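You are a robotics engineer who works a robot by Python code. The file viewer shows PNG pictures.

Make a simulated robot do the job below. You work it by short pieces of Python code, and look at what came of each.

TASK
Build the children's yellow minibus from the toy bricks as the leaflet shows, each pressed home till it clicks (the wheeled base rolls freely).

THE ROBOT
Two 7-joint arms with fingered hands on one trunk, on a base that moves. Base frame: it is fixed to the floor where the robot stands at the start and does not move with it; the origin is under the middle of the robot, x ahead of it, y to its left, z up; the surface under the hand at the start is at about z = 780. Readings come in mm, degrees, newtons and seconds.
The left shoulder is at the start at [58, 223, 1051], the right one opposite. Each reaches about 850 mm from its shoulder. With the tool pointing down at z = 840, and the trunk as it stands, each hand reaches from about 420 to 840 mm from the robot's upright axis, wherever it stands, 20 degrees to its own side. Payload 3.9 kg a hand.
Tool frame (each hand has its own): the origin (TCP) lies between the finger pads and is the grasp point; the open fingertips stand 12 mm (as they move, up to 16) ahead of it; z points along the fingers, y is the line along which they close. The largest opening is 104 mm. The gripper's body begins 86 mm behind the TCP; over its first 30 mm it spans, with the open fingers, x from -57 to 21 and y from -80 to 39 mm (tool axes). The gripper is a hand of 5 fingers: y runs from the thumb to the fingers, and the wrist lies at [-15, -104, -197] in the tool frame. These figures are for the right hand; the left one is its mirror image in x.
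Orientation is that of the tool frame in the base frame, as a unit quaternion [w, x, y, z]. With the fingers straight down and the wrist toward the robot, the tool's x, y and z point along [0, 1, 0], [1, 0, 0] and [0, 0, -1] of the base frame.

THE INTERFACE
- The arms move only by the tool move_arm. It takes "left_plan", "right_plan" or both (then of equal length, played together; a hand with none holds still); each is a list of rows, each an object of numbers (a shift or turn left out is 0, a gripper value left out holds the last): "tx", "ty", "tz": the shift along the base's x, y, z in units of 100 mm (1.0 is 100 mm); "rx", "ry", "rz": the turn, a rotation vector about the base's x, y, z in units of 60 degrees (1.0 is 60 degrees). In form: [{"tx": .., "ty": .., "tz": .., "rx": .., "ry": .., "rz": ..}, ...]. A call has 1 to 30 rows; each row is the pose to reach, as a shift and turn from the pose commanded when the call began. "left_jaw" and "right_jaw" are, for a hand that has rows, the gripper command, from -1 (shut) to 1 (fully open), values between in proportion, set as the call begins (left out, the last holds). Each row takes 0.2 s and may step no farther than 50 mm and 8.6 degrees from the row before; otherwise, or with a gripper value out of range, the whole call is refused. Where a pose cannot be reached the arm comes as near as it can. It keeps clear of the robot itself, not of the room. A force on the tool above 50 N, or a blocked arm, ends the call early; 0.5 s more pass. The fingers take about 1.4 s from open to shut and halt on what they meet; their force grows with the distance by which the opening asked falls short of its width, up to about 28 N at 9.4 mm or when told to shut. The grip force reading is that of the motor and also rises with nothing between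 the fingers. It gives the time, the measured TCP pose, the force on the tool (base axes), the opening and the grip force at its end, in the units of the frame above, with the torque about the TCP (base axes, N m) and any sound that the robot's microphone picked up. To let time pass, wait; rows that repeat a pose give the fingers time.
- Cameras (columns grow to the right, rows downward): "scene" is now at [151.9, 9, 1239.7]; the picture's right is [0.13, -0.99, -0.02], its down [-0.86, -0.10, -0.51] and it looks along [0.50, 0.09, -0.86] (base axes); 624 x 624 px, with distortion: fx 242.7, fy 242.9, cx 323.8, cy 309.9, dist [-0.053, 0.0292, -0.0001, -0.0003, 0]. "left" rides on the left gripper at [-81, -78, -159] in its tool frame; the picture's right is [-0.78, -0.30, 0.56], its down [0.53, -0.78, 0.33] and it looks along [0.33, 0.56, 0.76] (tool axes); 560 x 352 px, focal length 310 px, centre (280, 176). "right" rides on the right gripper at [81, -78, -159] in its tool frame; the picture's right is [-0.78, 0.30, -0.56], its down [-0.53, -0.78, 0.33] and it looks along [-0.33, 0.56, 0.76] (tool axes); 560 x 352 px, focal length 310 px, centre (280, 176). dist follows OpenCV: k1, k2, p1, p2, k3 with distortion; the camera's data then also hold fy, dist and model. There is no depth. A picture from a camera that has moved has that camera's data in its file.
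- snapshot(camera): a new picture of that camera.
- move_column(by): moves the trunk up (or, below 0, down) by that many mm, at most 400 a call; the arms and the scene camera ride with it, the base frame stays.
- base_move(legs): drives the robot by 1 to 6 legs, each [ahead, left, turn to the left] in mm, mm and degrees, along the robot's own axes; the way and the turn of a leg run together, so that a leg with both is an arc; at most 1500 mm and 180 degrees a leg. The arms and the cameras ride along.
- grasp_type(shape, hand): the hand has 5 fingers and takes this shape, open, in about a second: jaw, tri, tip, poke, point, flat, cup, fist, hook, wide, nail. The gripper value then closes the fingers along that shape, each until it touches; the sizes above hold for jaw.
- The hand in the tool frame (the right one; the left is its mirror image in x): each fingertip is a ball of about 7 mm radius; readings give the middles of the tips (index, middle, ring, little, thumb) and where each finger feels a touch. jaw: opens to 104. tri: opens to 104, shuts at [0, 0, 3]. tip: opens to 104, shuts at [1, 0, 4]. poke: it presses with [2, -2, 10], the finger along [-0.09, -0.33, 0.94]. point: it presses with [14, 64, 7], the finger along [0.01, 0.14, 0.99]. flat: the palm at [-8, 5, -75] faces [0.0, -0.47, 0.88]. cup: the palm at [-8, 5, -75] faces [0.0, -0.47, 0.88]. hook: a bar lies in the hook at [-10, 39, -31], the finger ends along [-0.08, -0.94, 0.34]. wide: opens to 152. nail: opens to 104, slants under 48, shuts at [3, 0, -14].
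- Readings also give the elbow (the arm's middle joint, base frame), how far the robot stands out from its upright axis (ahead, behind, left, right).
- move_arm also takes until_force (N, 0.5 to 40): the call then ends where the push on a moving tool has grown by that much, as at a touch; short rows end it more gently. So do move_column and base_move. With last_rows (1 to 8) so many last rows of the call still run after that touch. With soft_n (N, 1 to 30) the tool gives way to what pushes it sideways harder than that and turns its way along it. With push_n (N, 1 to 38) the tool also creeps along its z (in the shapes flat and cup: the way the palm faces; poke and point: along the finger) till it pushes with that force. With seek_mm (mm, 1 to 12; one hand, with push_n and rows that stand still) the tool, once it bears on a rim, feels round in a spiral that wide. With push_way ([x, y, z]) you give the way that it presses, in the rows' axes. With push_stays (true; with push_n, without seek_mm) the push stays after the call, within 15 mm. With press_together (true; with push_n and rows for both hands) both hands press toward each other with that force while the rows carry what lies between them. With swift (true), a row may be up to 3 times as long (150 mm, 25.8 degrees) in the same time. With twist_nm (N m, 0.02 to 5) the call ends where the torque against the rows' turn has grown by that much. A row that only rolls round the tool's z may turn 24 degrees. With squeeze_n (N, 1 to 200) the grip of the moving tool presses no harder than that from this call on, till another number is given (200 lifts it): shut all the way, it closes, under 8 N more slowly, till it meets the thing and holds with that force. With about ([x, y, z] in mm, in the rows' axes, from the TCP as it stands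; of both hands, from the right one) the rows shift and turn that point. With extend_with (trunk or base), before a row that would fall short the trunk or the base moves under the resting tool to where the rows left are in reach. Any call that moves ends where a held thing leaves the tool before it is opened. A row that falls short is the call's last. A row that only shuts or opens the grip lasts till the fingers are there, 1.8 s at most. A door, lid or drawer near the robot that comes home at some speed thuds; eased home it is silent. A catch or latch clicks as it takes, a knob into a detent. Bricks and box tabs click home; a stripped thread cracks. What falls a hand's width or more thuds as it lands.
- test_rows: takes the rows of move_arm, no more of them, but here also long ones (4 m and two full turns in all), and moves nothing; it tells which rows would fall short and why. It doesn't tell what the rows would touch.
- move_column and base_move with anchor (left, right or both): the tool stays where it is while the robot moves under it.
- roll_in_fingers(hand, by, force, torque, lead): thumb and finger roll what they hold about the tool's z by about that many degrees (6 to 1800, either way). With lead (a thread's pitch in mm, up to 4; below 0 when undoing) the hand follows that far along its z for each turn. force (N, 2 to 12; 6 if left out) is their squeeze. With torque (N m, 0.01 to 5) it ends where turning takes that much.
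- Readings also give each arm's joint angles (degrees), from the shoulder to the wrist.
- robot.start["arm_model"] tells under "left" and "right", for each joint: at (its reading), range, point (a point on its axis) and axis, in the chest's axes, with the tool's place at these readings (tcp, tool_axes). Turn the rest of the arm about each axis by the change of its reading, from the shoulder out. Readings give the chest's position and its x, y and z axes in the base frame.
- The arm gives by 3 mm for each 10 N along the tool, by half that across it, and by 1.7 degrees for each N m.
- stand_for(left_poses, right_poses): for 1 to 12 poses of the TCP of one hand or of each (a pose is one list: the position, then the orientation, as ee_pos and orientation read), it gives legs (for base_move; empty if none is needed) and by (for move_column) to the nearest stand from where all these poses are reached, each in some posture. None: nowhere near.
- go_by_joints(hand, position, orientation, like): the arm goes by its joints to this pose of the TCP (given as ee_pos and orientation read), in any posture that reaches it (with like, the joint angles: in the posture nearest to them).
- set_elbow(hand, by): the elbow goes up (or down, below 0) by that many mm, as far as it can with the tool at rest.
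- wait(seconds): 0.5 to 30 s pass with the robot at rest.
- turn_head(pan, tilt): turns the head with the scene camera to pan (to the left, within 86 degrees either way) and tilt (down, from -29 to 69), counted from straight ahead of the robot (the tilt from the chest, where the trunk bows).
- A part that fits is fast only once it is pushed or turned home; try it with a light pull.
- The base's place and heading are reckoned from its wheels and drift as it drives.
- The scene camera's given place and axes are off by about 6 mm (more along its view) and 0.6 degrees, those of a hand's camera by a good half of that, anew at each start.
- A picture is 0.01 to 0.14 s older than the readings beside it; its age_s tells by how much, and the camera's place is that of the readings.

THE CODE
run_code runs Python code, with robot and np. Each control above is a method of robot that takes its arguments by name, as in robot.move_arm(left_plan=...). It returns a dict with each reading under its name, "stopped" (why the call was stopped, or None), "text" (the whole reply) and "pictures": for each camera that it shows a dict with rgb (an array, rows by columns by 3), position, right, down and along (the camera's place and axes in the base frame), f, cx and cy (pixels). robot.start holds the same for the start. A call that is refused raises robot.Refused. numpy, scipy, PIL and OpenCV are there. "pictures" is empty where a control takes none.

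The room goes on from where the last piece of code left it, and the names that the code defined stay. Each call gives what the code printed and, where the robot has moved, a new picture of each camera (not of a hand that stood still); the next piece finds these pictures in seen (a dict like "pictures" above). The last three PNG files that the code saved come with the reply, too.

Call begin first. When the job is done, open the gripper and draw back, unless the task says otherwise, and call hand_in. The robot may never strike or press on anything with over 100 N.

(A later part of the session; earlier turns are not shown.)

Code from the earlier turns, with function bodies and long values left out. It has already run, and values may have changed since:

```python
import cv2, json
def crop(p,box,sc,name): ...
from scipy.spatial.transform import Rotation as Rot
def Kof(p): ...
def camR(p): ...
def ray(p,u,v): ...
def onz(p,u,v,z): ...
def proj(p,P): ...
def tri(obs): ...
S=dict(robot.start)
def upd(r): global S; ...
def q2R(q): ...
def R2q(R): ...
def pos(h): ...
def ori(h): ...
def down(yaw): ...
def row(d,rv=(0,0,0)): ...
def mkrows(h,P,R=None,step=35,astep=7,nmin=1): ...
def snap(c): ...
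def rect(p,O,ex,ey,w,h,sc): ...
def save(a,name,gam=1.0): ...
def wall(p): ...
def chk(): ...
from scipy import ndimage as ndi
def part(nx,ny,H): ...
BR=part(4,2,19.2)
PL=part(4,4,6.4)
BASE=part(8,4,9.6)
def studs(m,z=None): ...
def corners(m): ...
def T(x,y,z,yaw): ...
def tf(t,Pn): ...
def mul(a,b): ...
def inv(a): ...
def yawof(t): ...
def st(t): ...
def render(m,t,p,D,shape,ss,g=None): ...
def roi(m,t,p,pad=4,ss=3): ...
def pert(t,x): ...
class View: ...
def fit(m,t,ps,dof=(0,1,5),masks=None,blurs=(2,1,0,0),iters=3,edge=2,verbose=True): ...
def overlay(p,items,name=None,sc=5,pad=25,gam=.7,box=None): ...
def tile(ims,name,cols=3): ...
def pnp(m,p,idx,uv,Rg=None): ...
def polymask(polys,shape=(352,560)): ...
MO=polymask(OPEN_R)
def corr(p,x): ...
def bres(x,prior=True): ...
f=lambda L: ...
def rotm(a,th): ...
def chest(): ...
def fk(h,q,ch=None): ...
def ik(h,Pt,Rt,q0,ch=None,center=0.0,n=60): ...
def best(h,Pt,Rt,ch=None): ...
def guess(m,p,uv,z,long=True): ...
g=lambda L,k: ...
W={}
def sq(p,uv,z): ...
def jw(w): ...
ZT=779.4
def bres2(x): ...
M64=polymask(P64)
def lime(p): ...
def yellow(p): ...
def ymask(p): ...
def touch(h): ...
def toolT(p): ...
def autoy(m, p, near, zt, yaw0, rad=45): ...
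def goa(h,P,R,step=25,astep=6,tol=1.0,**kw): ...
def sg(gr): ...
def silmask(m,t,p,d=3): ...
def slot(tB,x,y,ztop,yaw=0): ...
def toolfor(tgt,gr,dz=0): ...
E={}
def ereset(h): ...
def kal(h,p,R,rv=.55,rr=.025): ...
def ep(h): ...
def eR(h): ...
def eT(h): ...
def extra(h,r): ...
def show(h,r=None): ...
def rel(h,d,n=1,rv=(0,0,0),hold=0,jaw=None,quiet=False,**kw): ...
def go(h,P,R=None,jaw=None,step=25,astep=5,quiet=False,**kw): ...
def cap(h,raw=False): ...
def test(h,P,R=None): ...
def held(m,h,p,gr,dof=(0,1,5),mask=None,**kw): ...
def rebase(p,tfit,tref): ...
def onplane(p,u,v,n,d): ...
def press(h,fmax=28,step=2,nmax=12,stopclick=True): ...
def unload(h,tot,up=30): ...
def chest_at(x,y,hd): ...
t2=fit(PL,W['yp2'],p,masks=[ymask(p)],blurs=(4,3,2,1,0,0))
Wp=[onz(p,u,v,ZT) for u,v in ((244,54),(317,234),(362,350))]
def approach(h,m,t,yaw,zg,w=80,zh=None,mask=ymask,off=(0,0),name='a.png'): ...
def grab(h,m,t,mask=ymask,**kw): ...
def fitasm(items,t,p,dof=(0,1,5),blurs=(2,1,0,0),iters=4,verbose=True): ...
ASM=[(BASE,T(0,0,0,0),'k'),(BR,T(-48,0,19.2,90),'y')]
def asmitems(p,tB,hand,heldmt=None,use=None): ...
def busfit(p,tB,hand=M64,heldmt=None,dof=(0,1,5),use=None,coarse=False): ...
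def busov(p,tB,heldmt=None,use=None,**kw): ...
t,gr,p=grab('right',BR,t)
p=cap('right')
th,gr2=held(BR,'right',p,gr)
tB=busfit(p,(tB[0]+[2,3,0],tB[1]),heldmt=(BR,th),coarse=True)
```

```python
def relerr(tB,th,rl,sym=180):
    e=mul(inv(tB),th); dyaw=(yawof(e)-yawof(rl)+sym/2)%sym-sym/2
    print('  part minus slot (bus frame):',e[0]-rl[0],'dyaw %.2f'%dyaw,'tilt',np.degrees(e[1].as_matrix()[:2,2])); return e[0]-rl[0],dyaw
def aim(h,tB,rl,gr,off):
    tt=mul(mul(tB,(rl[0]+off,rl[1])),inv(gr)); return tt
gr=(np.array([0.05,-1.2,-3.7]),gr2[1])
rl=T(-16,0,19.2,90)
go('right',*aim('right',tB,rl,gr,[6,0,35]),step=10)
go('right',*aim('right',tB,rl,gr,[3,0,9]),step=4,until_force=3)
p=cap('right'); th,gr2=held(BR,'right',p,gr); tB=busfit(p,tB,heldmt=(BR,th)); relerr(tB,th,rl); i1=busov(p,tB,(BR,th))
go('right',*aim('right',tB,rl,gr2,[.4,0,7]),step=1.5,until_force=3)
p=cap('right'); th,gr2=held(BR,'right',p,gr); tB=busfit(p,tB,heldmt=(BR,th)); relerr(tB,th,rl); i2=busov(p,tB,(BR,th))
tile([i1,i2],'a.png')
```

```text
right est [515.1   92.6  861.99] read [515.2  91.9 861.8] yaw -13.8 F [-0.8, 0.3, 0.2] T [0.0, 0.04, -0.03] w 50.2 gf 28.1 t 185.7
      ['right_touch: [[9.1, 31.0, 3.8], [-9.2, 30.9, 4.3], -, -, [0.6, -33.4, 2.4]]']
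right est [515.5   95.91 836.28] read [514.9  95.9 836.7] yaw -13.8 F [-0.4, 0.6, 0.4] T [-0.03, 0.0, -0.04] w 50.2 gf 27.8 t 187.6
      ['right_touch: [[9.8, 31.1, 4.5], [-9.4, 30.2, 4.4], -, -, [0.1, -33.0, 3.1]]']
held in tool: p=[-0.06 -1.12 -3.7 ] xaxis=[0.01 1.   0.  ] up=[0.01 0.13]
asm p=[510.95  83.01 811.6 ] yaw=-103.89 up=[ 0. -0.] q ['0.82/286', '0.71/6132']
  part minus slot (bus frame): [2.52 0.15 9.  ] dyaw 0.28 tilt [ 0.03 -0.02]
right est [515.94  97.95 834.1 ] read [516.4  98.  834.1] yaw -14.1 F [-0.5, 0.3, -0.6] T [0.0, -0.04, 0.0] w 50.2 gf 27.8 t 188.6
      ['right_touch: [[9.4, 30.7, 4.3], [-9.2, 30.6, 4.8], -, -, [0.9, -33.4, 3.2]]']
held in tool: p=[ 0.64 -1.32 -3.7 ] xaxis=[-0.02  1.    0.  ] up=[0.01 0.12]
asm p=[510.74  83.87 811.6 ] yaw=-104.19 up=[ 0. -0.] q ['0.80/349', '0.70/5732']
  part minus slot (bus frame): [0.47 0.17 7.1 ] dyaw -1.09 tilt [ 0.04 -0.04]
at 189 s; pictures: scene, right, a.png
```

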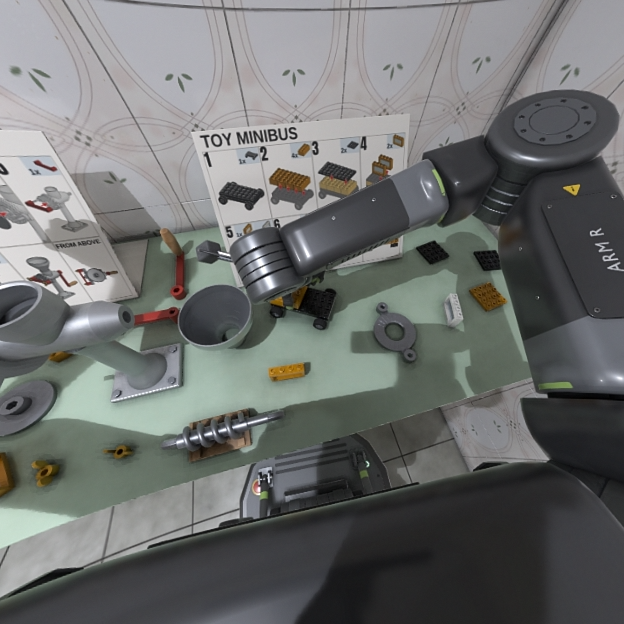

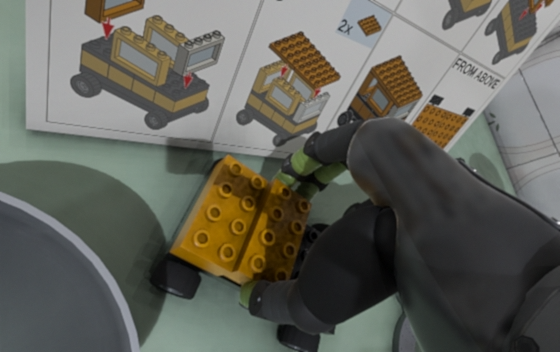

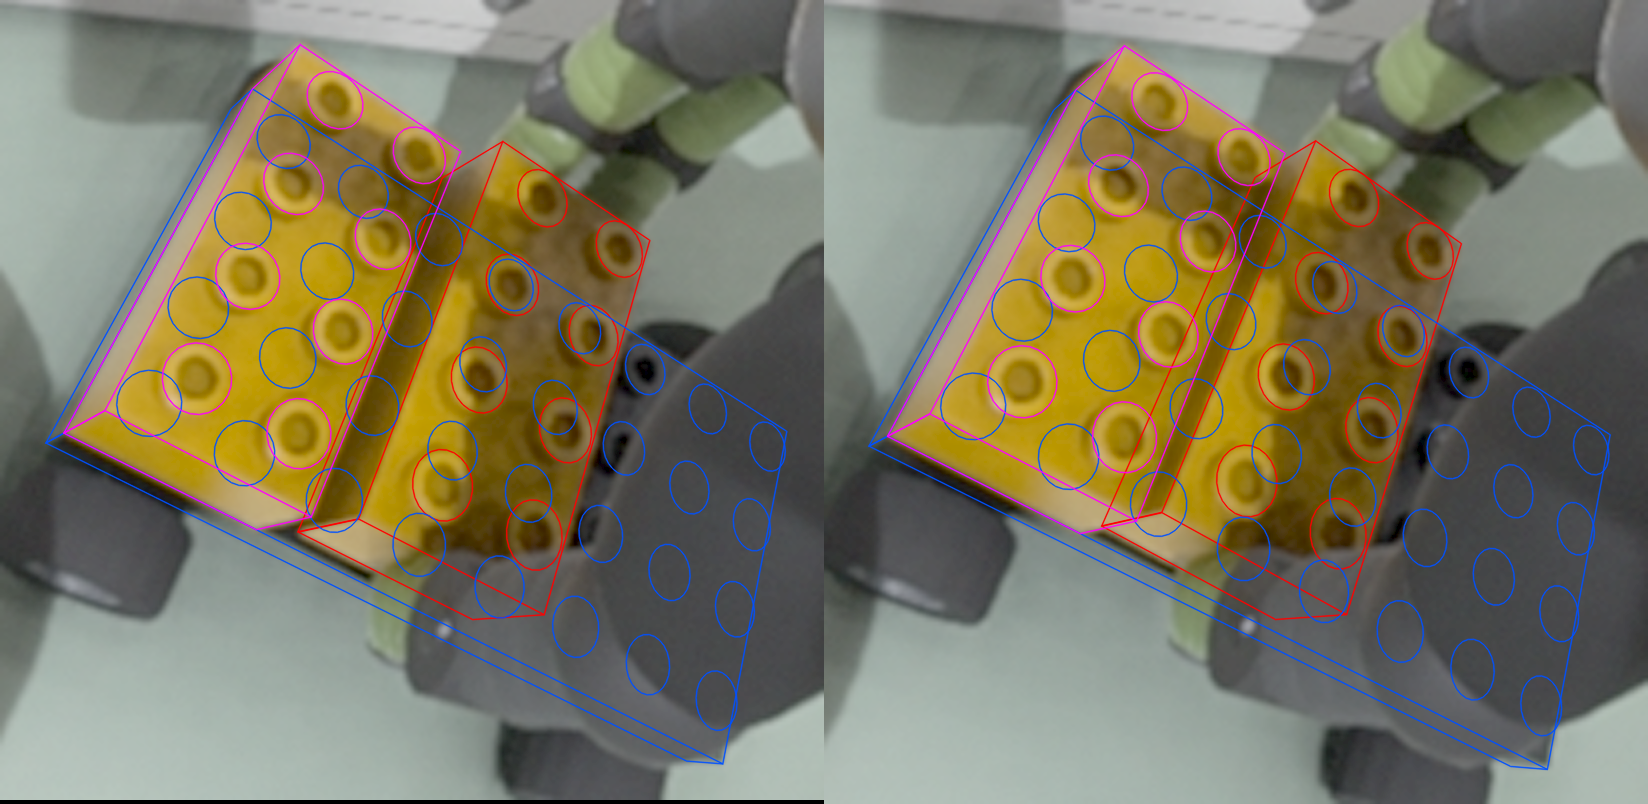

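```python
th=mul(toolT(p),gr); relerr(tB,th,rl)
mk=ymask(p)&~silmask(BR,mul(tB,ASM[1][1]),p,2); th,gr2=held(BR,'right',p,gr,mask=mk); d,dy=relerr(tB,th,rl)
rel('right',tB[1].apply([-(d[0]-.25),-d[1],0]),n=1)
rel('right',[0,0,-7],n=9,until_force=4)
p=cap('right'); mk=ymask(p)&~silmask(BR,mul(tB,ASM[1][1]),p,2); th,gr2=held(BR,'right',p,gr,mask=mk); tB=busfit(p,tB,heldmt=(BR,th)); relerr(tB,th,rl); i1=busov(p,tB,(BR,th),use=[1])
ck,tot=press('right',fmax=23)
E['right']['fresh']=False
p=cap('right',raw=True); i2=busov(p,tB,(BR,mul(toolT(p),gr)),use=[1]); tile([i1,i2],'a.png')
```

```text
part minus slot (bus frame): [1.06 0.29 7.1 ] dyaw -0.13 tilt [ 0.04 -0.04]
held in tool: p=[ 0.67 -1.32 -3.7 ] xaxis=[-0.02  1.    0.  ] up=[0.01 0.12]
  part minus slot (bus frame): [0.44 0.18 7.1 ] dyaw -0.98 tilt [ 0.04 -0.04]
right est [515.84  98.11 834.19] read [516.3  97.9 834.1] yaw -14.1 F [0.4, -0.1, -0.1] T [0.02, 0.02, -0.02] w 50.2 gf 28.1 t 188.9
      ['right_touch: [[9.0, 30.9, 4.1], [-9.3, 31.2, 4.0], -, -, [0.9, -33.1, 3.0]]']
right est [516.01  98.09 831.  ] read [516.7  98.  831. ] yaw -14.0 F [-0.2, 0.2, 1.1] T [0.03, -0.03, -0.01] w 50.2 gf 28.1 t 191.0
      ["stopped in row 8 (right hand): the force on the tool changed by as much as was asked; the commanded pose now lies on the row's line, as far along as the tool got", 'right_touch: [[8.5, 31.3, 4.1], [-9.0, 30.9, 4.1], -, -, [0.7, -33.0, 3.1]]']
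held in tool: p=[-0.11 -1.21 -3.7 ] xaxis=[0.01 1.   0.  ] up=[0.01 0.13]
asm p=[510.78  82.97 811.6 ] yaw=-103.62 up=[ 0. -0.] q ['0.75/196', '0.69/5589']
  part minus slot (bus frame): [0.17 0.27 3.29] dyaw 0.20 tilt [ 0.06 -0.07]
2.0 [517.2  97.8 830.8] [1.3, 0.1, 3.8] [0.03, 0.01, 0.02] [9.6, 35.2, 3.2] ['right_touch: [[9.7, 30.6, 3.9], [-8.3, 31.3, 3.5], -, -, [-1.2, -33.2, 2.7]]']
4.0 [516.5  98.3 828.9] [1.0, -0.7, 7.3] [0.01, 0.04, 0.01] [9.6, 35.2, 3.2] ['right_touch: [[8.1, 30.8, 3.3], [-8.5, 31.7, 4.2], -, -, [-1.2, -32.8, 2.7]]']
6.0 [516.5  98.2 828.4] [1.3, 0.7, 11.7] [0.01, 0.02, 0.03] [9.6, 35.2, 3.2] ['right_touch: [[9.3, 30.6, 3.7], [-7.5, 30.4, 4.3], -, -, [0.0, -32.9, 3.4]]']
8.0 [515.8  99.7 829.4] [1.9, -0.1, 14.5] [-0.01, 0.01, 0.03] [9.6, 35.2, 3.2] ['right_touch: [[8.5, 30.9, 3.7], [-7.7, 30.9, 4.4], -, -, [0.2, -32.9, 3.2]]']
10.0 [516.1  99.9 829. ] [1.3, 0.0, 16.6] [-0.01, 0.04, 0.05] [8.6, 33.2, 4.1] ['right_touch: [[9.1, 30.4, 4.0], [-7.8, 31.4, 3.8], -, -, [0.2, -33.3, 3.1]]']
12.0 [517.3  99.4 826.1] [2.1, 0.0, 16.1] [0.03, 0.03, 0.09] [8.6, 33.2, 4.1] ['right_touch: [[9.4, 30.3, 4.0], [-8.2, 30.2, 4.2], -, -, [0.4, -33.3, 2.6]]']
14.0 [516.7  99.6 825.2] [1.0, 0.2, 19.3] [0.03, 0.08, -0.02] [8.6, 33.2, 4.1] ['heard: click', 'right_touch: [[9.8, 29.9, 3.8], [-7.5, 29.9, 3.0], -, -, [-0.9, -32.5, 3.2]]']
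at 196 s; pictures: scene, right, a.png
```

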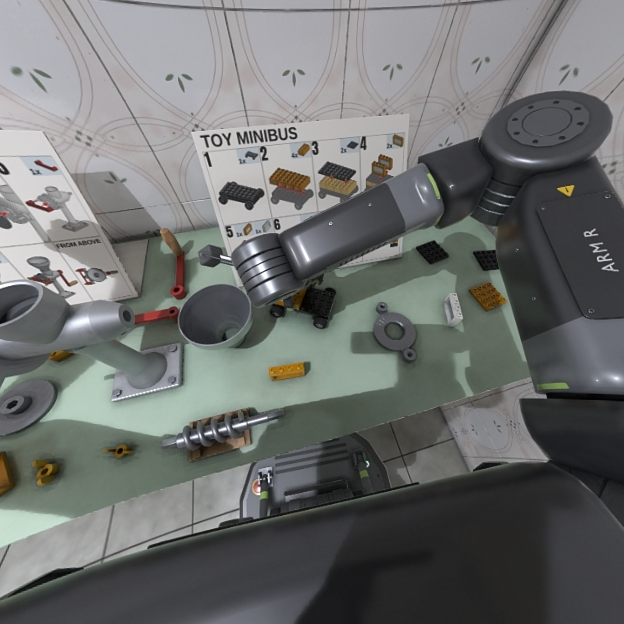

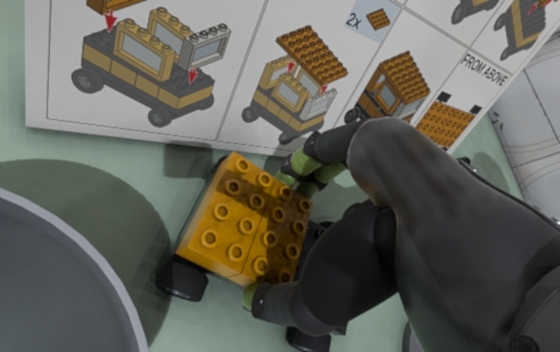

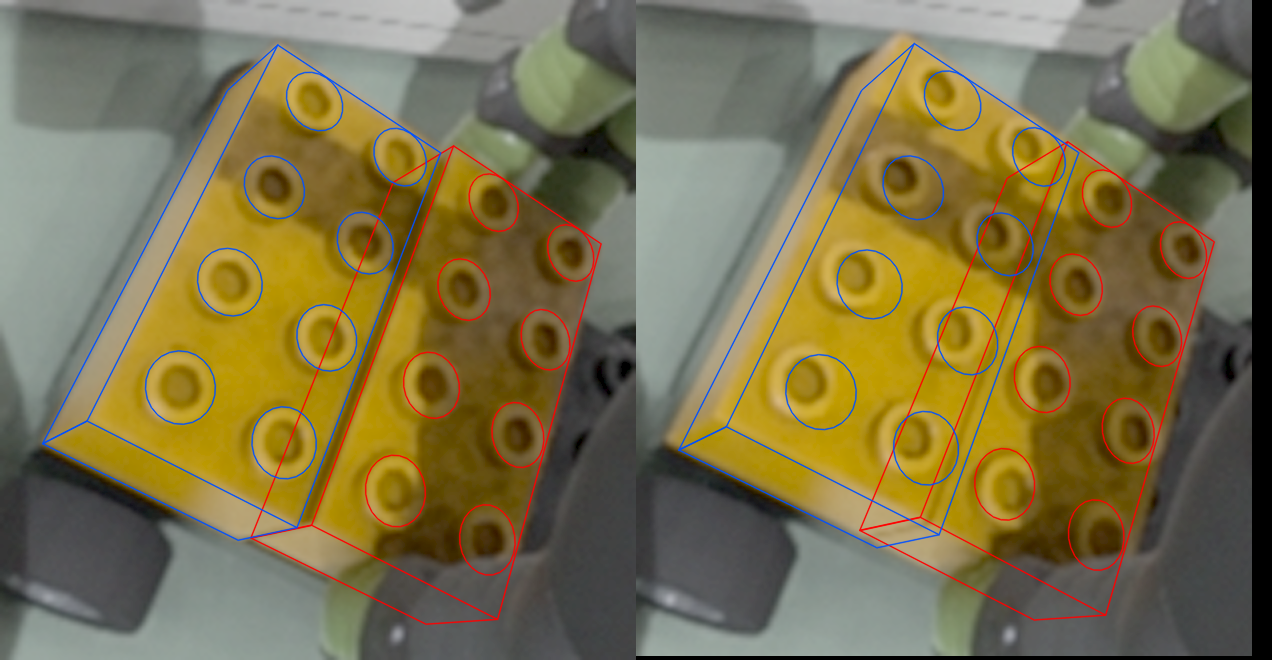

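```python
def ease(h):
    for k in range(6):
        fz=S[h+'_force'][2]
        if fz<2.5: break
        d=max(1,fz*.5); n=int(np.ceil(d/1.5))
        upd(robot.move_arm(**{h+'_plan':[row([0,0,d*(i+1)/n]) for i in range(n)]})); E[h]['p'][2]+=d
    E[h]['v']+=[.5,.5,3]; kal(h,pos(h),ori(h)); show(h)
def release(h,w,up=40):
    ease(h); rel(h,[0,0,0],hold=3,jaw=jw(w)); rel(h,[0,0,12],n=6,quiet=True); rel(h,[0,0,up-12],n=int(np.ceil((up-12)/6)))
release('right',80)
ASM.append((BR,rl,'y'))
go('right',[505,45,875],down(-14),step=12)
p=cap('right'); tB=busfit(p,tB,hand=M64&MO); save(busov(p,tB),'a.png')
go('right',[560,-150,910],down(5),step=20)
go('right',[700,-270,900],down(25),step=15); chk()
go('right',[780,-240,870],down(34),step=10,until_force=4); chk()
p=cap('right')
t=fit(BR,(W['b3'][0]+[3,5,0],W['b3'][1]),p,masks=[ymask(p)],blurs=(4,3,2,1,0,0))
overlay(p,[(BR,t)],'b.png',sc=2.5,box=(0,0,560,352))
```

```text
right est [515.68  98.   825.93] read [515.4  97.9 825.7] yaw -14.0 F [-0.3, -0.3, 0.3] T [-0.05, -0.06, 0.02] w 49.8 gf 27.9 t 197.6
right est [515.68  98.   825.93] read [515.6  98.  825.6] yaw -14.0 F [0.6, 0.5, 0.3] T [-0.01, 0.02, 0.0] w 79.1 gf 0.0 t 199.6
right est [515.69  97.82 866.58] read [515.7  97.  866.4] yaw -14.0 F [0.0, 0.0, -0.4] T [0.02, 0.02, -0.02] w 79.1 gf 0.0 t 202.5
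right est [505.4   45.15 875.  ] read [506.3  45.5 875. ] yaw -14.0 F [-0.9, 0.0, 0.7] T [-0.01, -0.03, 0.0] w 79.1 gf 0.0 t 203.9
asm p=[509.77  84.05 811.6 ] yaw=-103.22 up=[ 0. -0.] q ['0.73/6012', '0.70/6583', '0.78/5122']
right est [ 560.   -149.94  910.77] read [ 560.  -149.9  911.2] yaw 4.9 F [-0.3, -0.5, 0.5] T [0.01, 0.03, 0.01] w 79.1 gf 0.0 t 207.2
right est [ 699.2  -271.    899.47] read [ 698.8 -271.5  899.2] yaw 24.9 F [-0.2, 0.1, 0.4] T [0.02, 0.05, 0.0] w 79.1 gf 0.0 t 210.3
  elbow [337.5, -463.4, 1079.4] wall 103
right est [ 780.05 -239.75  869.9 ] read [ 780.1 -239.5  869.8] yaw 34.1 F [0.4, -0.1, -0.7] T [0.0, -0.02, 0.01] w 79.1 gf 0.0 t 214.5
  elbow [414.2, -409.4, 1074.9] wall 133
fit p=[ 803.27 -174.85  798.7 ] yaw=34.42 up=[0. 0.] q ['0.76']
at 215 s; pictures: scene, right, a.png, b.png
```

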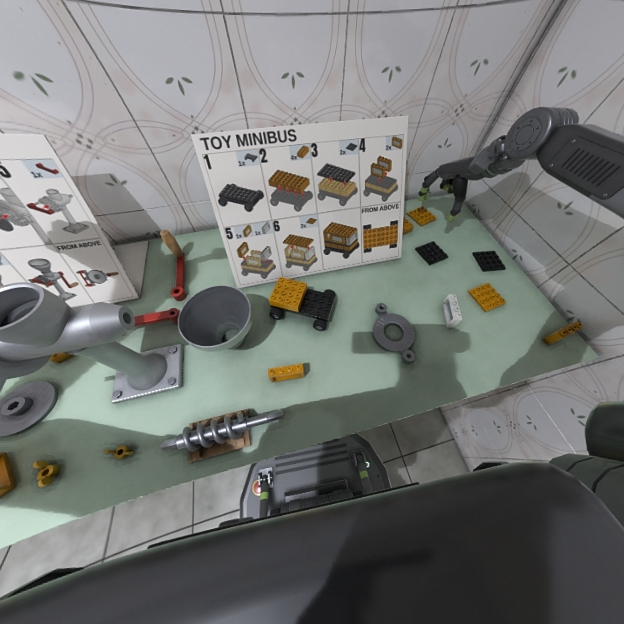

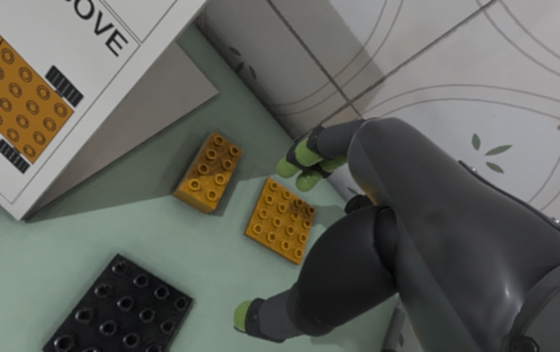

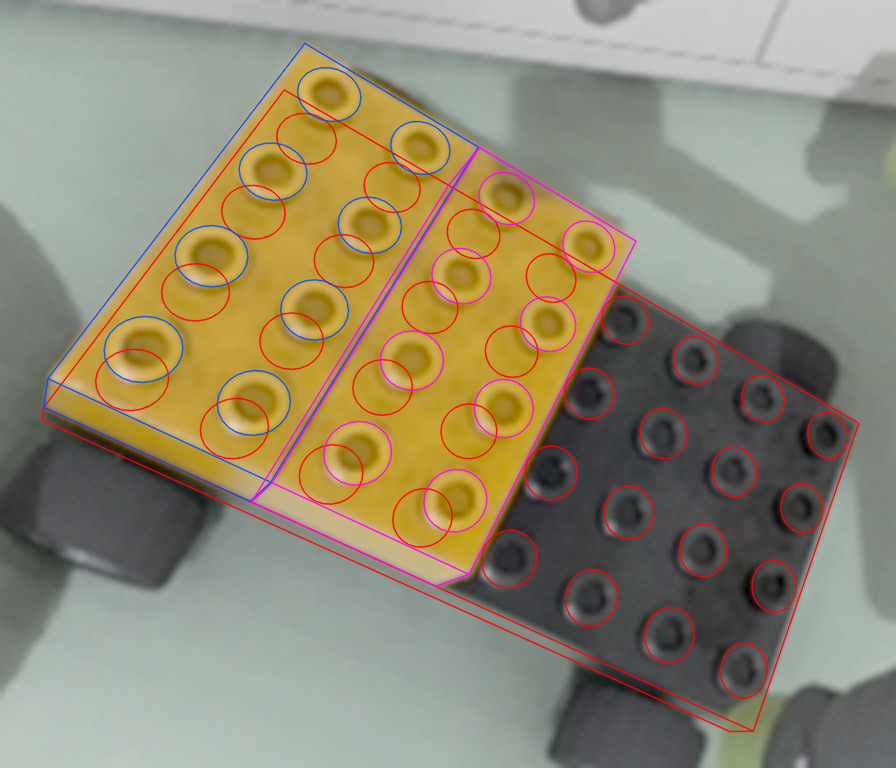

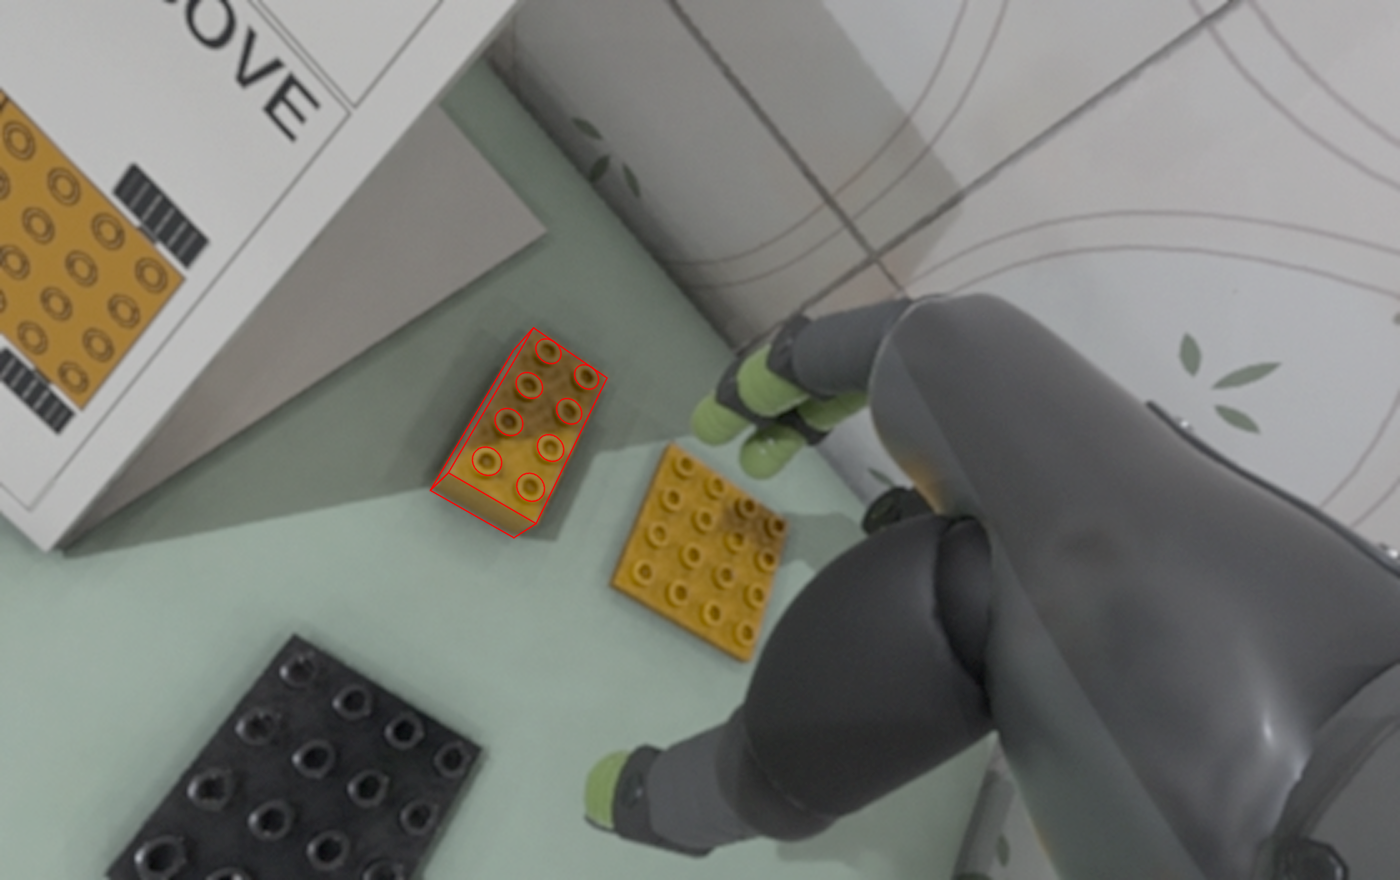

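```python
print(onz(p,20,220,ZT),onz(p,219,93,ZT))
W['b3']=t
go('right',[790,-215,832],down(34.4),step=6,until_force=3)
t,ok=approach('right',BR,t,yawof(t),795,w=80); chk()
```

```text
[ 675.12 -156.34  779.4 ] [ 861.55 -101.63  779.4 ]
right est [ 790.44 -214.66  832.16] read [ 791.4 -213.9  832.5] yaw 34.3 F [-0.2, -0.2, 0.4] T [0.01, -0.02, 0.0] w 79.1 gf 0.0 t 217.4
right est [ 803.46 -174.5   827.17] read [ 804.  -173.5  827.1] yaw 34.5 F [-0.4, 0.1, 0.2] T [-0.02, 0.01, 0.03] w 79.1 gf 0.1 t 220.3
fit p=[ 802.5  -174.09  798.7 ] yaw=34.27 up=[0. 0.] q ['0.74']
right est [ 802.77 -173.98  795.27] read [ 803.7 -173.6  796.2] yaw 34.3 F [-0.7, -0.3, -0.1] T [0.01, 0.03, 0.01] w 79.1 gf 0.1 t 223.4
fit p=[ 803.05 -174.58  798.7 ] yaw=34.56 up=[0. 0.] q ['0.69']
in tool: p=[-0.77 -0.06 -3.21] xaxis=[0.01 1.   0.  ] up=[-0.06  0.02]
  elbow [451.1, -363.0, 1050.5] wall 167
at 223 s; pictures: scene, right, a.png
```

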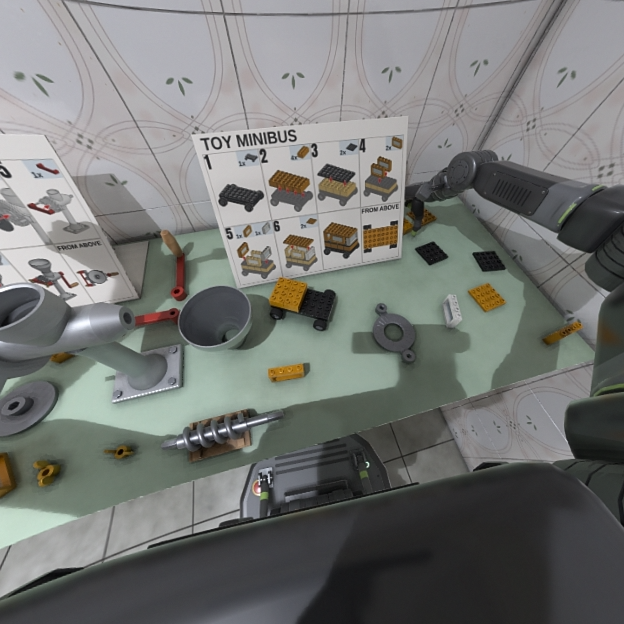

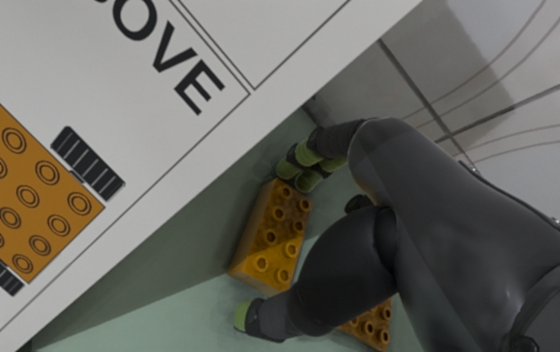

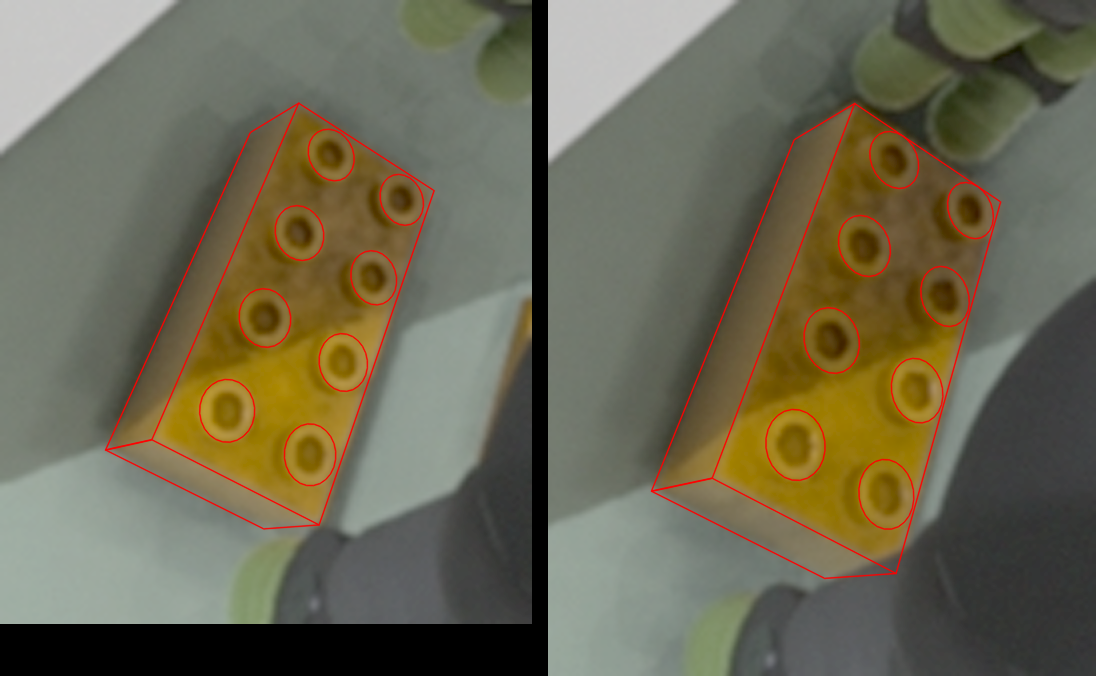

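```python
t,gr,p=grab('right',BR,t)
rel('right',[0,-3,35],n=7)
go('right',[785,-240,840],down(34),step=8)
go('right',[690,-280,890],down(20),step=15)
go('right',[560,-150,900],down(-5),step=20)
go('right',[502,20,875],down(-13),step=15)
p=cap('right'); th,gr2=held(BR,'right',p,gr)
tB=busfit(p,tB,heldmt=(BR,th))
def avg(a,b): return ((a[0]+b[0])/2,Rot.concatenate([a[1],b[1]]).mean())
gr=avg(gr,gr2)
rl=T(16,0,19.2,90)
go('right',*aim('right',tB,rl,gr,[6,0,35]),step=10)
go('right',*aim('right',tB,rl,gr,[3,0,9]),step=4,until_force=3)
p=cap('right'); th=mul(toolT(p),gr); tB=busfit(p,tB,heldmt=(BR,th)); relerr(tB,th,rl); i1=busov(p,tB,(BR,th),use=[1,2])
go('right',*aim('right',tB,rl,gr,[.4,0,6.5]),step=1.5,until_force=3)
p=cap('right'); th=mul(toolT(p),gr); tB=busfit(p,tB,heldmt=(BR,th)); d,dy=relerr(tB,th,rl); i2=busov(p,tB,(BR,th),use=[1,2])
tile([i1,i2],'a.png')
```

```text
right est [ 802.67 -173.91  795.49] read [ 803.6 -173.7  796.3] yaw 34.3 F [0.6, -0.3, -0.6] T [-0.01, 0.03, -0.03] w 51.4 gf 28.5 t 225.4
      ['right_touch: [[8.2, 32.2, 4.1], [-8.2, 31.4, 3.8], -, -, [-0.2, -30.9, 2.7]]']
[[8.3, 35.9, 3.9], [-7.7, 36.9, 4.2], [-24.5, -7.5, -62.1], [-36.0, -8.1, -68.5], [-0.4, -36.1, 3.1]]
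in tool: p=[-0.73 -0.06 -3.21] xaxis=[0. 1. 0.] up=[-0.06  0.02]
right est [ 802.85 -177.04  830.82] read [ 803.5 -177.5  832. ] yaw 34.3 F [-0.2, 0.5, -0.5] T [0.0, 0.01, -0.01] w 51.4 gf 27.5 t 227.3
      ['right_touch: [[7.6, 32.0, 4.8], [-7.9, 32.1, 4.2], -, -, [0.0, -31.0, 3.4]]']
right est [ 784.94 -240.37  840.  ] read [ 784.8 -241.3  840. ] yaw 34.1 F [-1.3, 0.8, 0.2] T [-0.02, 0.0, 0.03] w 51.4 gf 28.3 t 229.5
      ['right_touch: [[7.6, 32.3, 3.7], [-7.8, 31.6, 4.3], -, -, [-0.2, -30.6, 2.6]]']
right est [ 689.31 -280.65  889.68] read [ 688.5 -281.4  889.3] yaw 19.9 F [0.7, -0.3, 0.7] T [0.03, 0.02, -0.02] w 51.4 gf 28.2 t 231.7
      ['right_touch: [[7.6, 32.1, 3.3], [-8.5, 32.1, 4.6], -, -, [0.1, -30.6, 3.1]]']
right est [ 560.2  -149.6   900.99] read [ 560.3 -149.4  901.5] yaw -5.1 F [1.4, -0.4, -0.5] T [-0.02, -0.02, 0.0] w 50.1 gf 27.8 t 234.4
      ['right_touch: [[9.2, 32.7, 4.8], [-8.8, 33.0, 4.5], -, -, [-1.3, -31.1, 3.0]]']
right est [502.25  20.19 874.68] read [502.4  20.3 874.5] yaw -12.8 F [-0.2, 0.5, 0.0] T [0.0, 0.02, 0.01] w 49.9 gf 28.1 t 238.0
      ['right_touch: [[8.7, 31.5, 4.3], [-9.4, 32.0, 4.5], -, -, [-0.6, -32.1, 2.4]]']
held in tool: p=[-0.52 -0.36 -3.21] xaxis=[0.01 1.   0.  ] up=[-0.06  0.02]
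asm p=[510.45  83.64 811.6 ] yaw=-103.32 up=[ 0. -0.] q ['0.74/7437', '0.76/7238', '0.75/6335']
right est [506.13  62.59 862.39] read [506.9  62.2 862. ] yaw -13.7 F [0.3, -0.1, -1.0] T [0.03, -0.01, -0.03] w 49.9 gf 28.0 t 239.4
      ['right_touch: [[8.9, 32.2, 4.1], [-8.5, 31.8, 4.6], -, -, [0.1, -32.2, 3.3]]']
right est [505.93  65.79 836.31] read [504.7  66.  835.6] yaw -13.7 F [0.6, 1.6, 0.2] T [-0.02, 0.0, -0.01] w 50.3 gf 27.8 t 241.3
      ['right_touch: [[8.2, 31.9, 4.0], [-9.1, 31.8, 3.9], -, -, [0.3, -32.1, 3.6]]']
asm p=[509.89  84.1  811.6 ] yaw=-103.13 up=[ 0. -0.] q ['0.64/475', '0.66/7572', '0.74/5481']
  part minus slot (bus frame): [3.04 0.04 8.9 ] dyaw -0.19 tilt [ 0.1  -0.05]
right est [506.58  68.52 834.12] read [506.8  67.9 834.2] yaw -13.5 F [0.5, 0.1, -0.5] T [-0.02, -0.02, 0.01] w 50.3 gf 28.1 t 242.1
      ['right_touch: [[9.6, 32.8, 3.9], [-9.3, 32.1, 4.3], -, -, [0.5, -31.9, 3.2]]']
asm p=[510.24  84.55 811.6 ] yaw=-102.99 up=[ 0. -0.] q ['0.89/234', '0.69/7650', '0.75/4978']
  part minus slot (bus frame): [1.21 0.01 6.6 ] dyaw -0.21 tilt [ 0.06 -0.04]
at 242 s; pictures: scene, right, a.png
```

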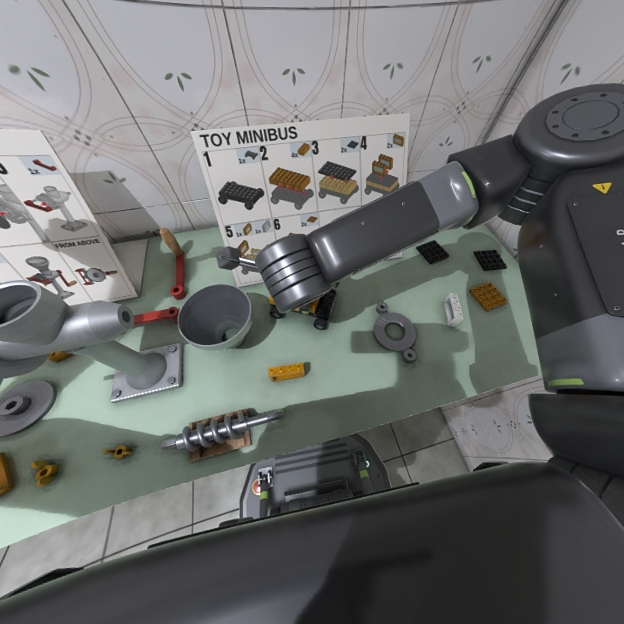

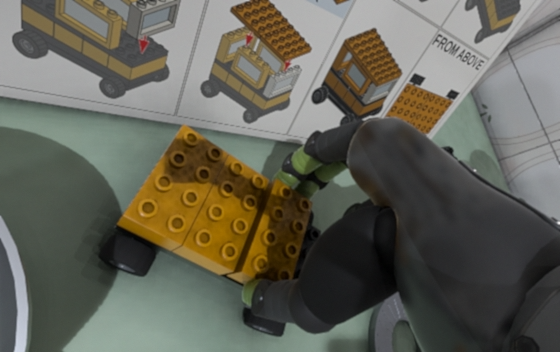

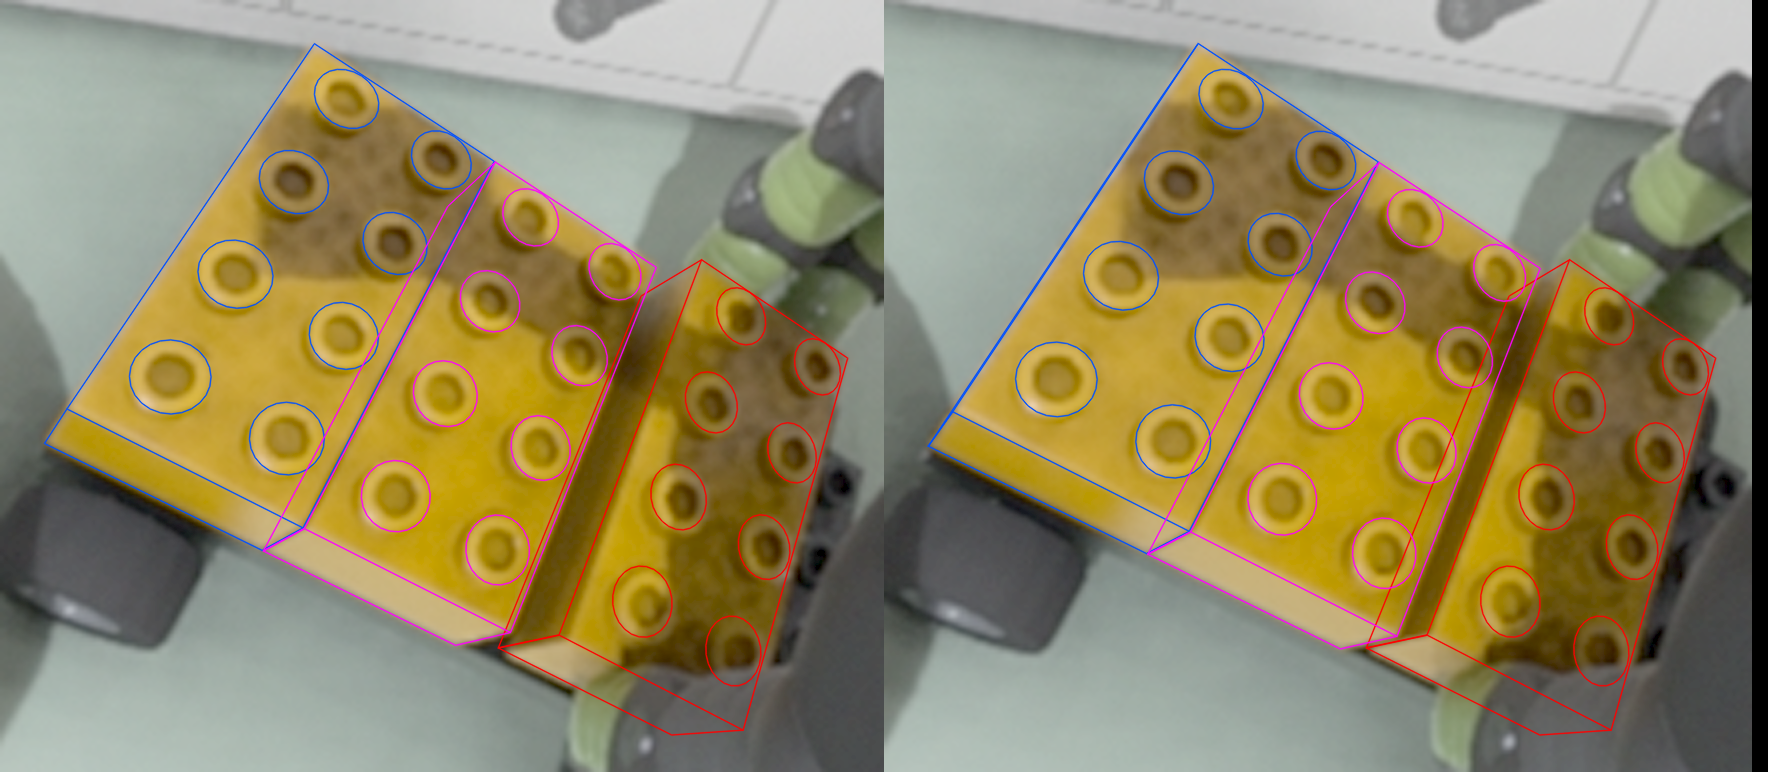

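```python
def topmask(m,t,p,d=1):
    uv=proj(p,tf(t,np.vstack([corners(m)[:4],studs(m)])))
    k=np.zeros(p['rgb'].shape[:2],'u1'); cv2.fillConvexPoly(k,cv2.convexHull(np.round(uv).astype('i4')),1)
    return ndi.binary_dilation(k>0,iterations=d) if d>0 else k>0
th,gr2=held(BR,'right',p,gr,mask=ymask(p)&topmask(BR,th,p),blurs=(1,0,0)); d,dy=relerr(tB,th,rl)
rel('right',tB[1].apply([-min(d[0]-.25,1.3),-d[1],0]),n=1)
rel('right',[0,0,-7],n=9,until_force=4)
p=cap('right'); th,gr2=held(BR,'right',p,gr2,mask=ymask(p)&topmask(BR,mul(toolT(p),gr2),p),blurs=(1,0,0)); tB=busfit(p,tB,heldmt=(BR,th)); d,dy=relerr(tB,th,rl); i1=busov(p,tB,(BR,th),use=[1,2])
if np.hypot(d[0],d[1])<1.2:
    ck,tot=press('right',fmax=24)
    E['right']['fresh']=False
p=cap('right',raw=True); i2=busov(p,tB,(BR,mul(toolT(p),gr)),use=[1,2]); tile([i1,i2],'a.png')
```

```text
held in tool: p=[-0.68 -0.33 -3.21] xaxis=[0.01 1.   0.  ] up=[-0.06  0.02]
  part minus slot (bus frame): [ 1.27 -0.11  6.6 ] dyaw 0.15 tilt [ 0.06 -0.04]
right est [506.83  69.07 834.12] read [505.8  68.1 833.8] yaw -13.6 F [-0.4, -0.3, 0.5] T [-0.01, -0.01, 0.0] w 50.3 gf 28.4 t 242.6
      ['right_touch: [[8.8, 32.1, 3.9], [-9.2, 31.9, 4.8], -, -, [0.5, -32.2, 3.3]]']
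right est [506.83  69.26 831.  ] read [506.8  70.  831. ] yaw -13.6 F [-0.6, 0.3, 0.3] T [0.03, -0.01, 0.01] w 50.4 gf 27.5 t 244.7
      ["stopped in row 8 (right hand): the force on the tool changed by as much as was asked; the commanded pose now lies on the row's line, as far along as the tool got", 'right_touch: [[8.8, 31.7, 4.3], [-9.1, 32.3, 4.1], -, -, [0.3, -32.8, 3.1]]']
held in tool: p=[-0.72 -0.3  -3.21] xaxis=[0.01 1.   0.  ] up=[-0.06  0.02]
asm p=[510.35  83.96 811.6 ] yaw=-103.13 up=[ 0. -0.] q ['0.78/152', '0.71/7745', '0.74/4833']
  part minus slot (bus frame): [-0.2  -0.49  4.18] dyaw 0.09 tilt [ 0.14 -0.07]
2.0 [506.7  69.9 830.8] [0.2, 0.3, 4.1] [-0.02, 0.01, 0.0] [9.3, 36.4, 3.5] ['right_touch: [[8.9, 32.4, 3.6], [-9.0, 31.7, 3.9], -, -, [-0.3, -30.5, 2.8]]']
4.0 [507.2  68.7 831.9] [0.7, 0.9, 8.2] [0.0, -0.01, -0.01] [9.3, 36.4, 3.5] ['right_touch: [[8.9, 32.5, 3.8], [-9.9, 32.2, 4.2], -, -, [0.3, -32.0, 3.8]]']
6.0 [507.3  69.1 831.5] [-0.9, -0.8, 13.1] [0.01, -0.02, 0.0] [9.3, 36.4, 3.5] ['right_touch: [[9.3, 32.4, 3.7], [-9.0, 31.2, 4.2], -, -, [0.4, -32.0, 3.0]]']
8.0 [506.6  70.1 828.4] [-0.3, 0.1, 14.2] [0.04, 0.01, 0.04] [9.3, 36.4, 3.5] ['right_touch: [[9.1, 31.9, 4.1], [-8.5, 32.1, 4.8], -, -, [0.1, -31.8, 3.3]]']
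10.0 [506.6  70.  828.1] [-0.9, -0.7, 17.3] [0.01, 0.04, -0.01] [9.3, 36.4, 3.5] ['right_touch: [[8.8, 31.9, 4.3], [-9.0, 32.5, 4.4], -, -, [0.7, -31.8, 3.0]]']
12.0 [506.3  70.7 830.1] [-0.4, 0.1, 21.3] [0.02, 0.02, -0.01] [9.3, 36.4, 3.5] ['right_touch: [[8.1, 32.3, 3.8], [-9.0, 31.9, 4.3], -, -, [-0.6, -31.8, 2.9]]']
14.0 [507.1  68.9 827.6] [-0.8, -0.3, 19.2] [0.04, 0.07, 0.0] [9.3, 36.4, 3.5] ['heard: click', 'right_touch: [[9.5, 31.8, 4.0], [-8.8, 31.9, 3.9], -, -, [0.4, -32.3, 2.6]]']
at 250 s; pictures: scene, right, a.png
```

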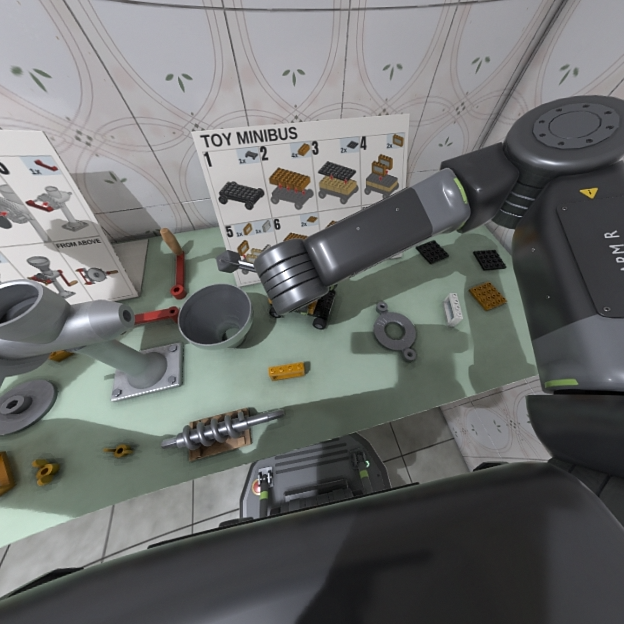

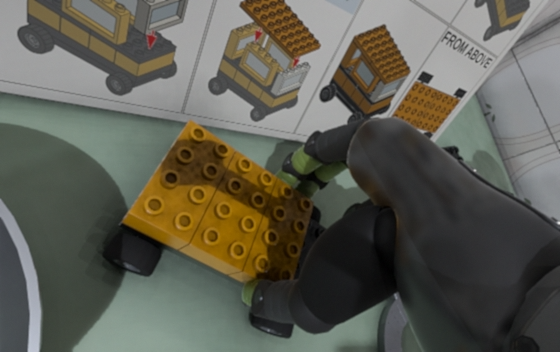

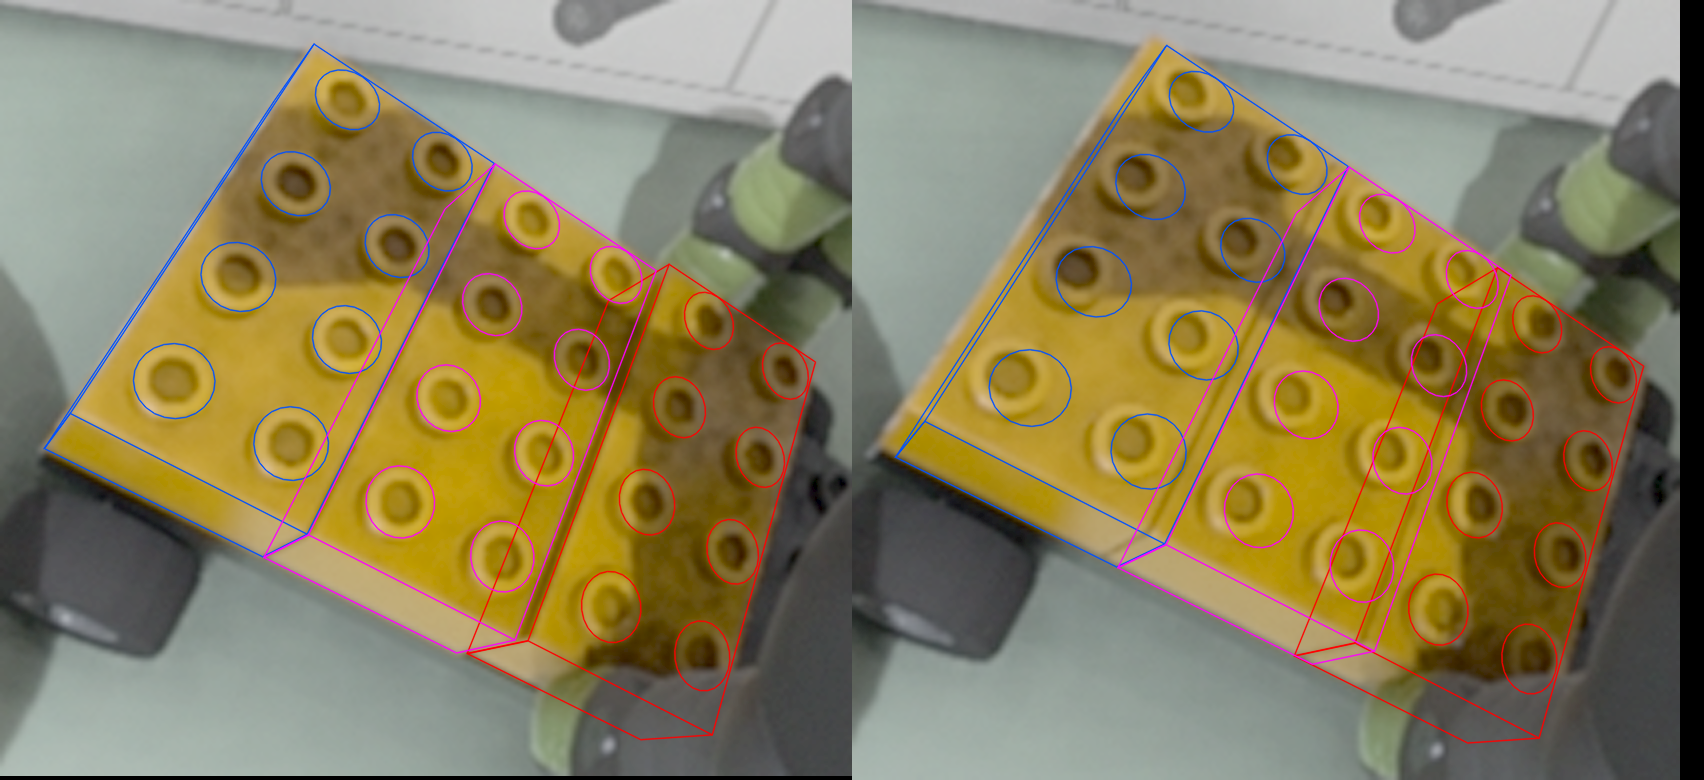

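```python
release('right',80)
ASM.append((BR,rl,'y'))
go('right',[505,20,880],down(-13),step=12)
p=cap('right'); tB=busfit(p,tB,hand=M64&MO); i1=busov(p,tB,sc=3); save(i1,'c.png')
go('right',[560,-200,930],down(10),step=20)
upd(robot.grasp_type(shape='tri',hand='left'))
LV=[cap('left')]
print(S['left_joint angles'],S['left_elbow'])
print(test('left',[330,640,1130],down(32)))
go('left',[330,640,1130],down(32),step=15); LV.append(cap('left'))
go('left',[230,600,1100],down(32),step=15); LV.append(cap('left'))
print(S['left_joint angles'],S['left_elbow'])
upd(robot.turn_head(pan=45,tilt=50)); ps=cap('scene')
tile([cv2.resize(q['rgb'],None,fx=1.6,fy=1.6,interpolation=cv2.INTER_CUBIC) for q in LV],'a.png',2)
crop(ps,(100,130,460,430),3.5,'b.png')
```

```text
right est [506.62  69.42 827.96] read [506.5  69.5 827.8] yaw -13.6 F [1.1, -0.1, 1.6] T [0.06, 0.0, 0.0] w 50.6 gf 28.1 t 251.7
right est [506.62  69.42 827.96] read [506.3  69.6 827.8] yaw -13.6 F [-0.3, -0.8, 0.8] T [0.02, 0.0, -0.01] w 81.2 gf 0.1 t 253.6
right est [506.34  69.41 867.83] read [505.3  68.9 867.9] yaw -13.7 F [0.6, -0.2, 0.3] T [0.02, -0.03, -0.01] w 81.2 gf 0.0 t 256.7
right est [504.94  20.21 880.1 ] read [504.8  20.7 880.3] yaw -12.9 F [-0.3, 0.0, 0.1] T [0.06, -0.01, 0.02] w 81.2 gf 0.1 t 258.1
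asm p=[508.91  84.74 811.6 ] yaw=-103.41 up=[ 0. -0.] q ['0.72/3146', '0.75/7268', '0.75/6195', '0.78/4959']
right est [ 560.21 -200.41  930.49] read [ 560.3 -200.6  930.7] yaw 10.0 F [0.3, 0.7, -0.4] T [0.02, 0.02, 0.02] w 81.2 gf 0.2 t 261.7
[128.4, 74.4, -67.7, 109.9, 83.9, -112.8, 48.7] [98.4, 577.6, 1117.0]
every row is in reach
left est [ 329.62  639.62 1129.84] read [ 329.3  639.3 1129.7] yaw 32.0 F [0.5, 0.4, 0.1] T [0.03, -0.02, 0.01] w 101.9 gf 0.1 t 265.8
left est [ 229.83  599.39 1100.7 ] read [ 229.6  598.6 1101.6] yaw 32.0 F [-0.4, -0.1, 0.6] T [-0.02, 0.01, -0.02] w 101.9 gf 0.0 t 268.0
[128.1, 100.9, -59.1, 111.3, 87.9, -114.2, 23.6] [-27.8, 562.1, 1043.1]
at 270 s; pictures: scene, right, left, c.png, a.png, b.png
```

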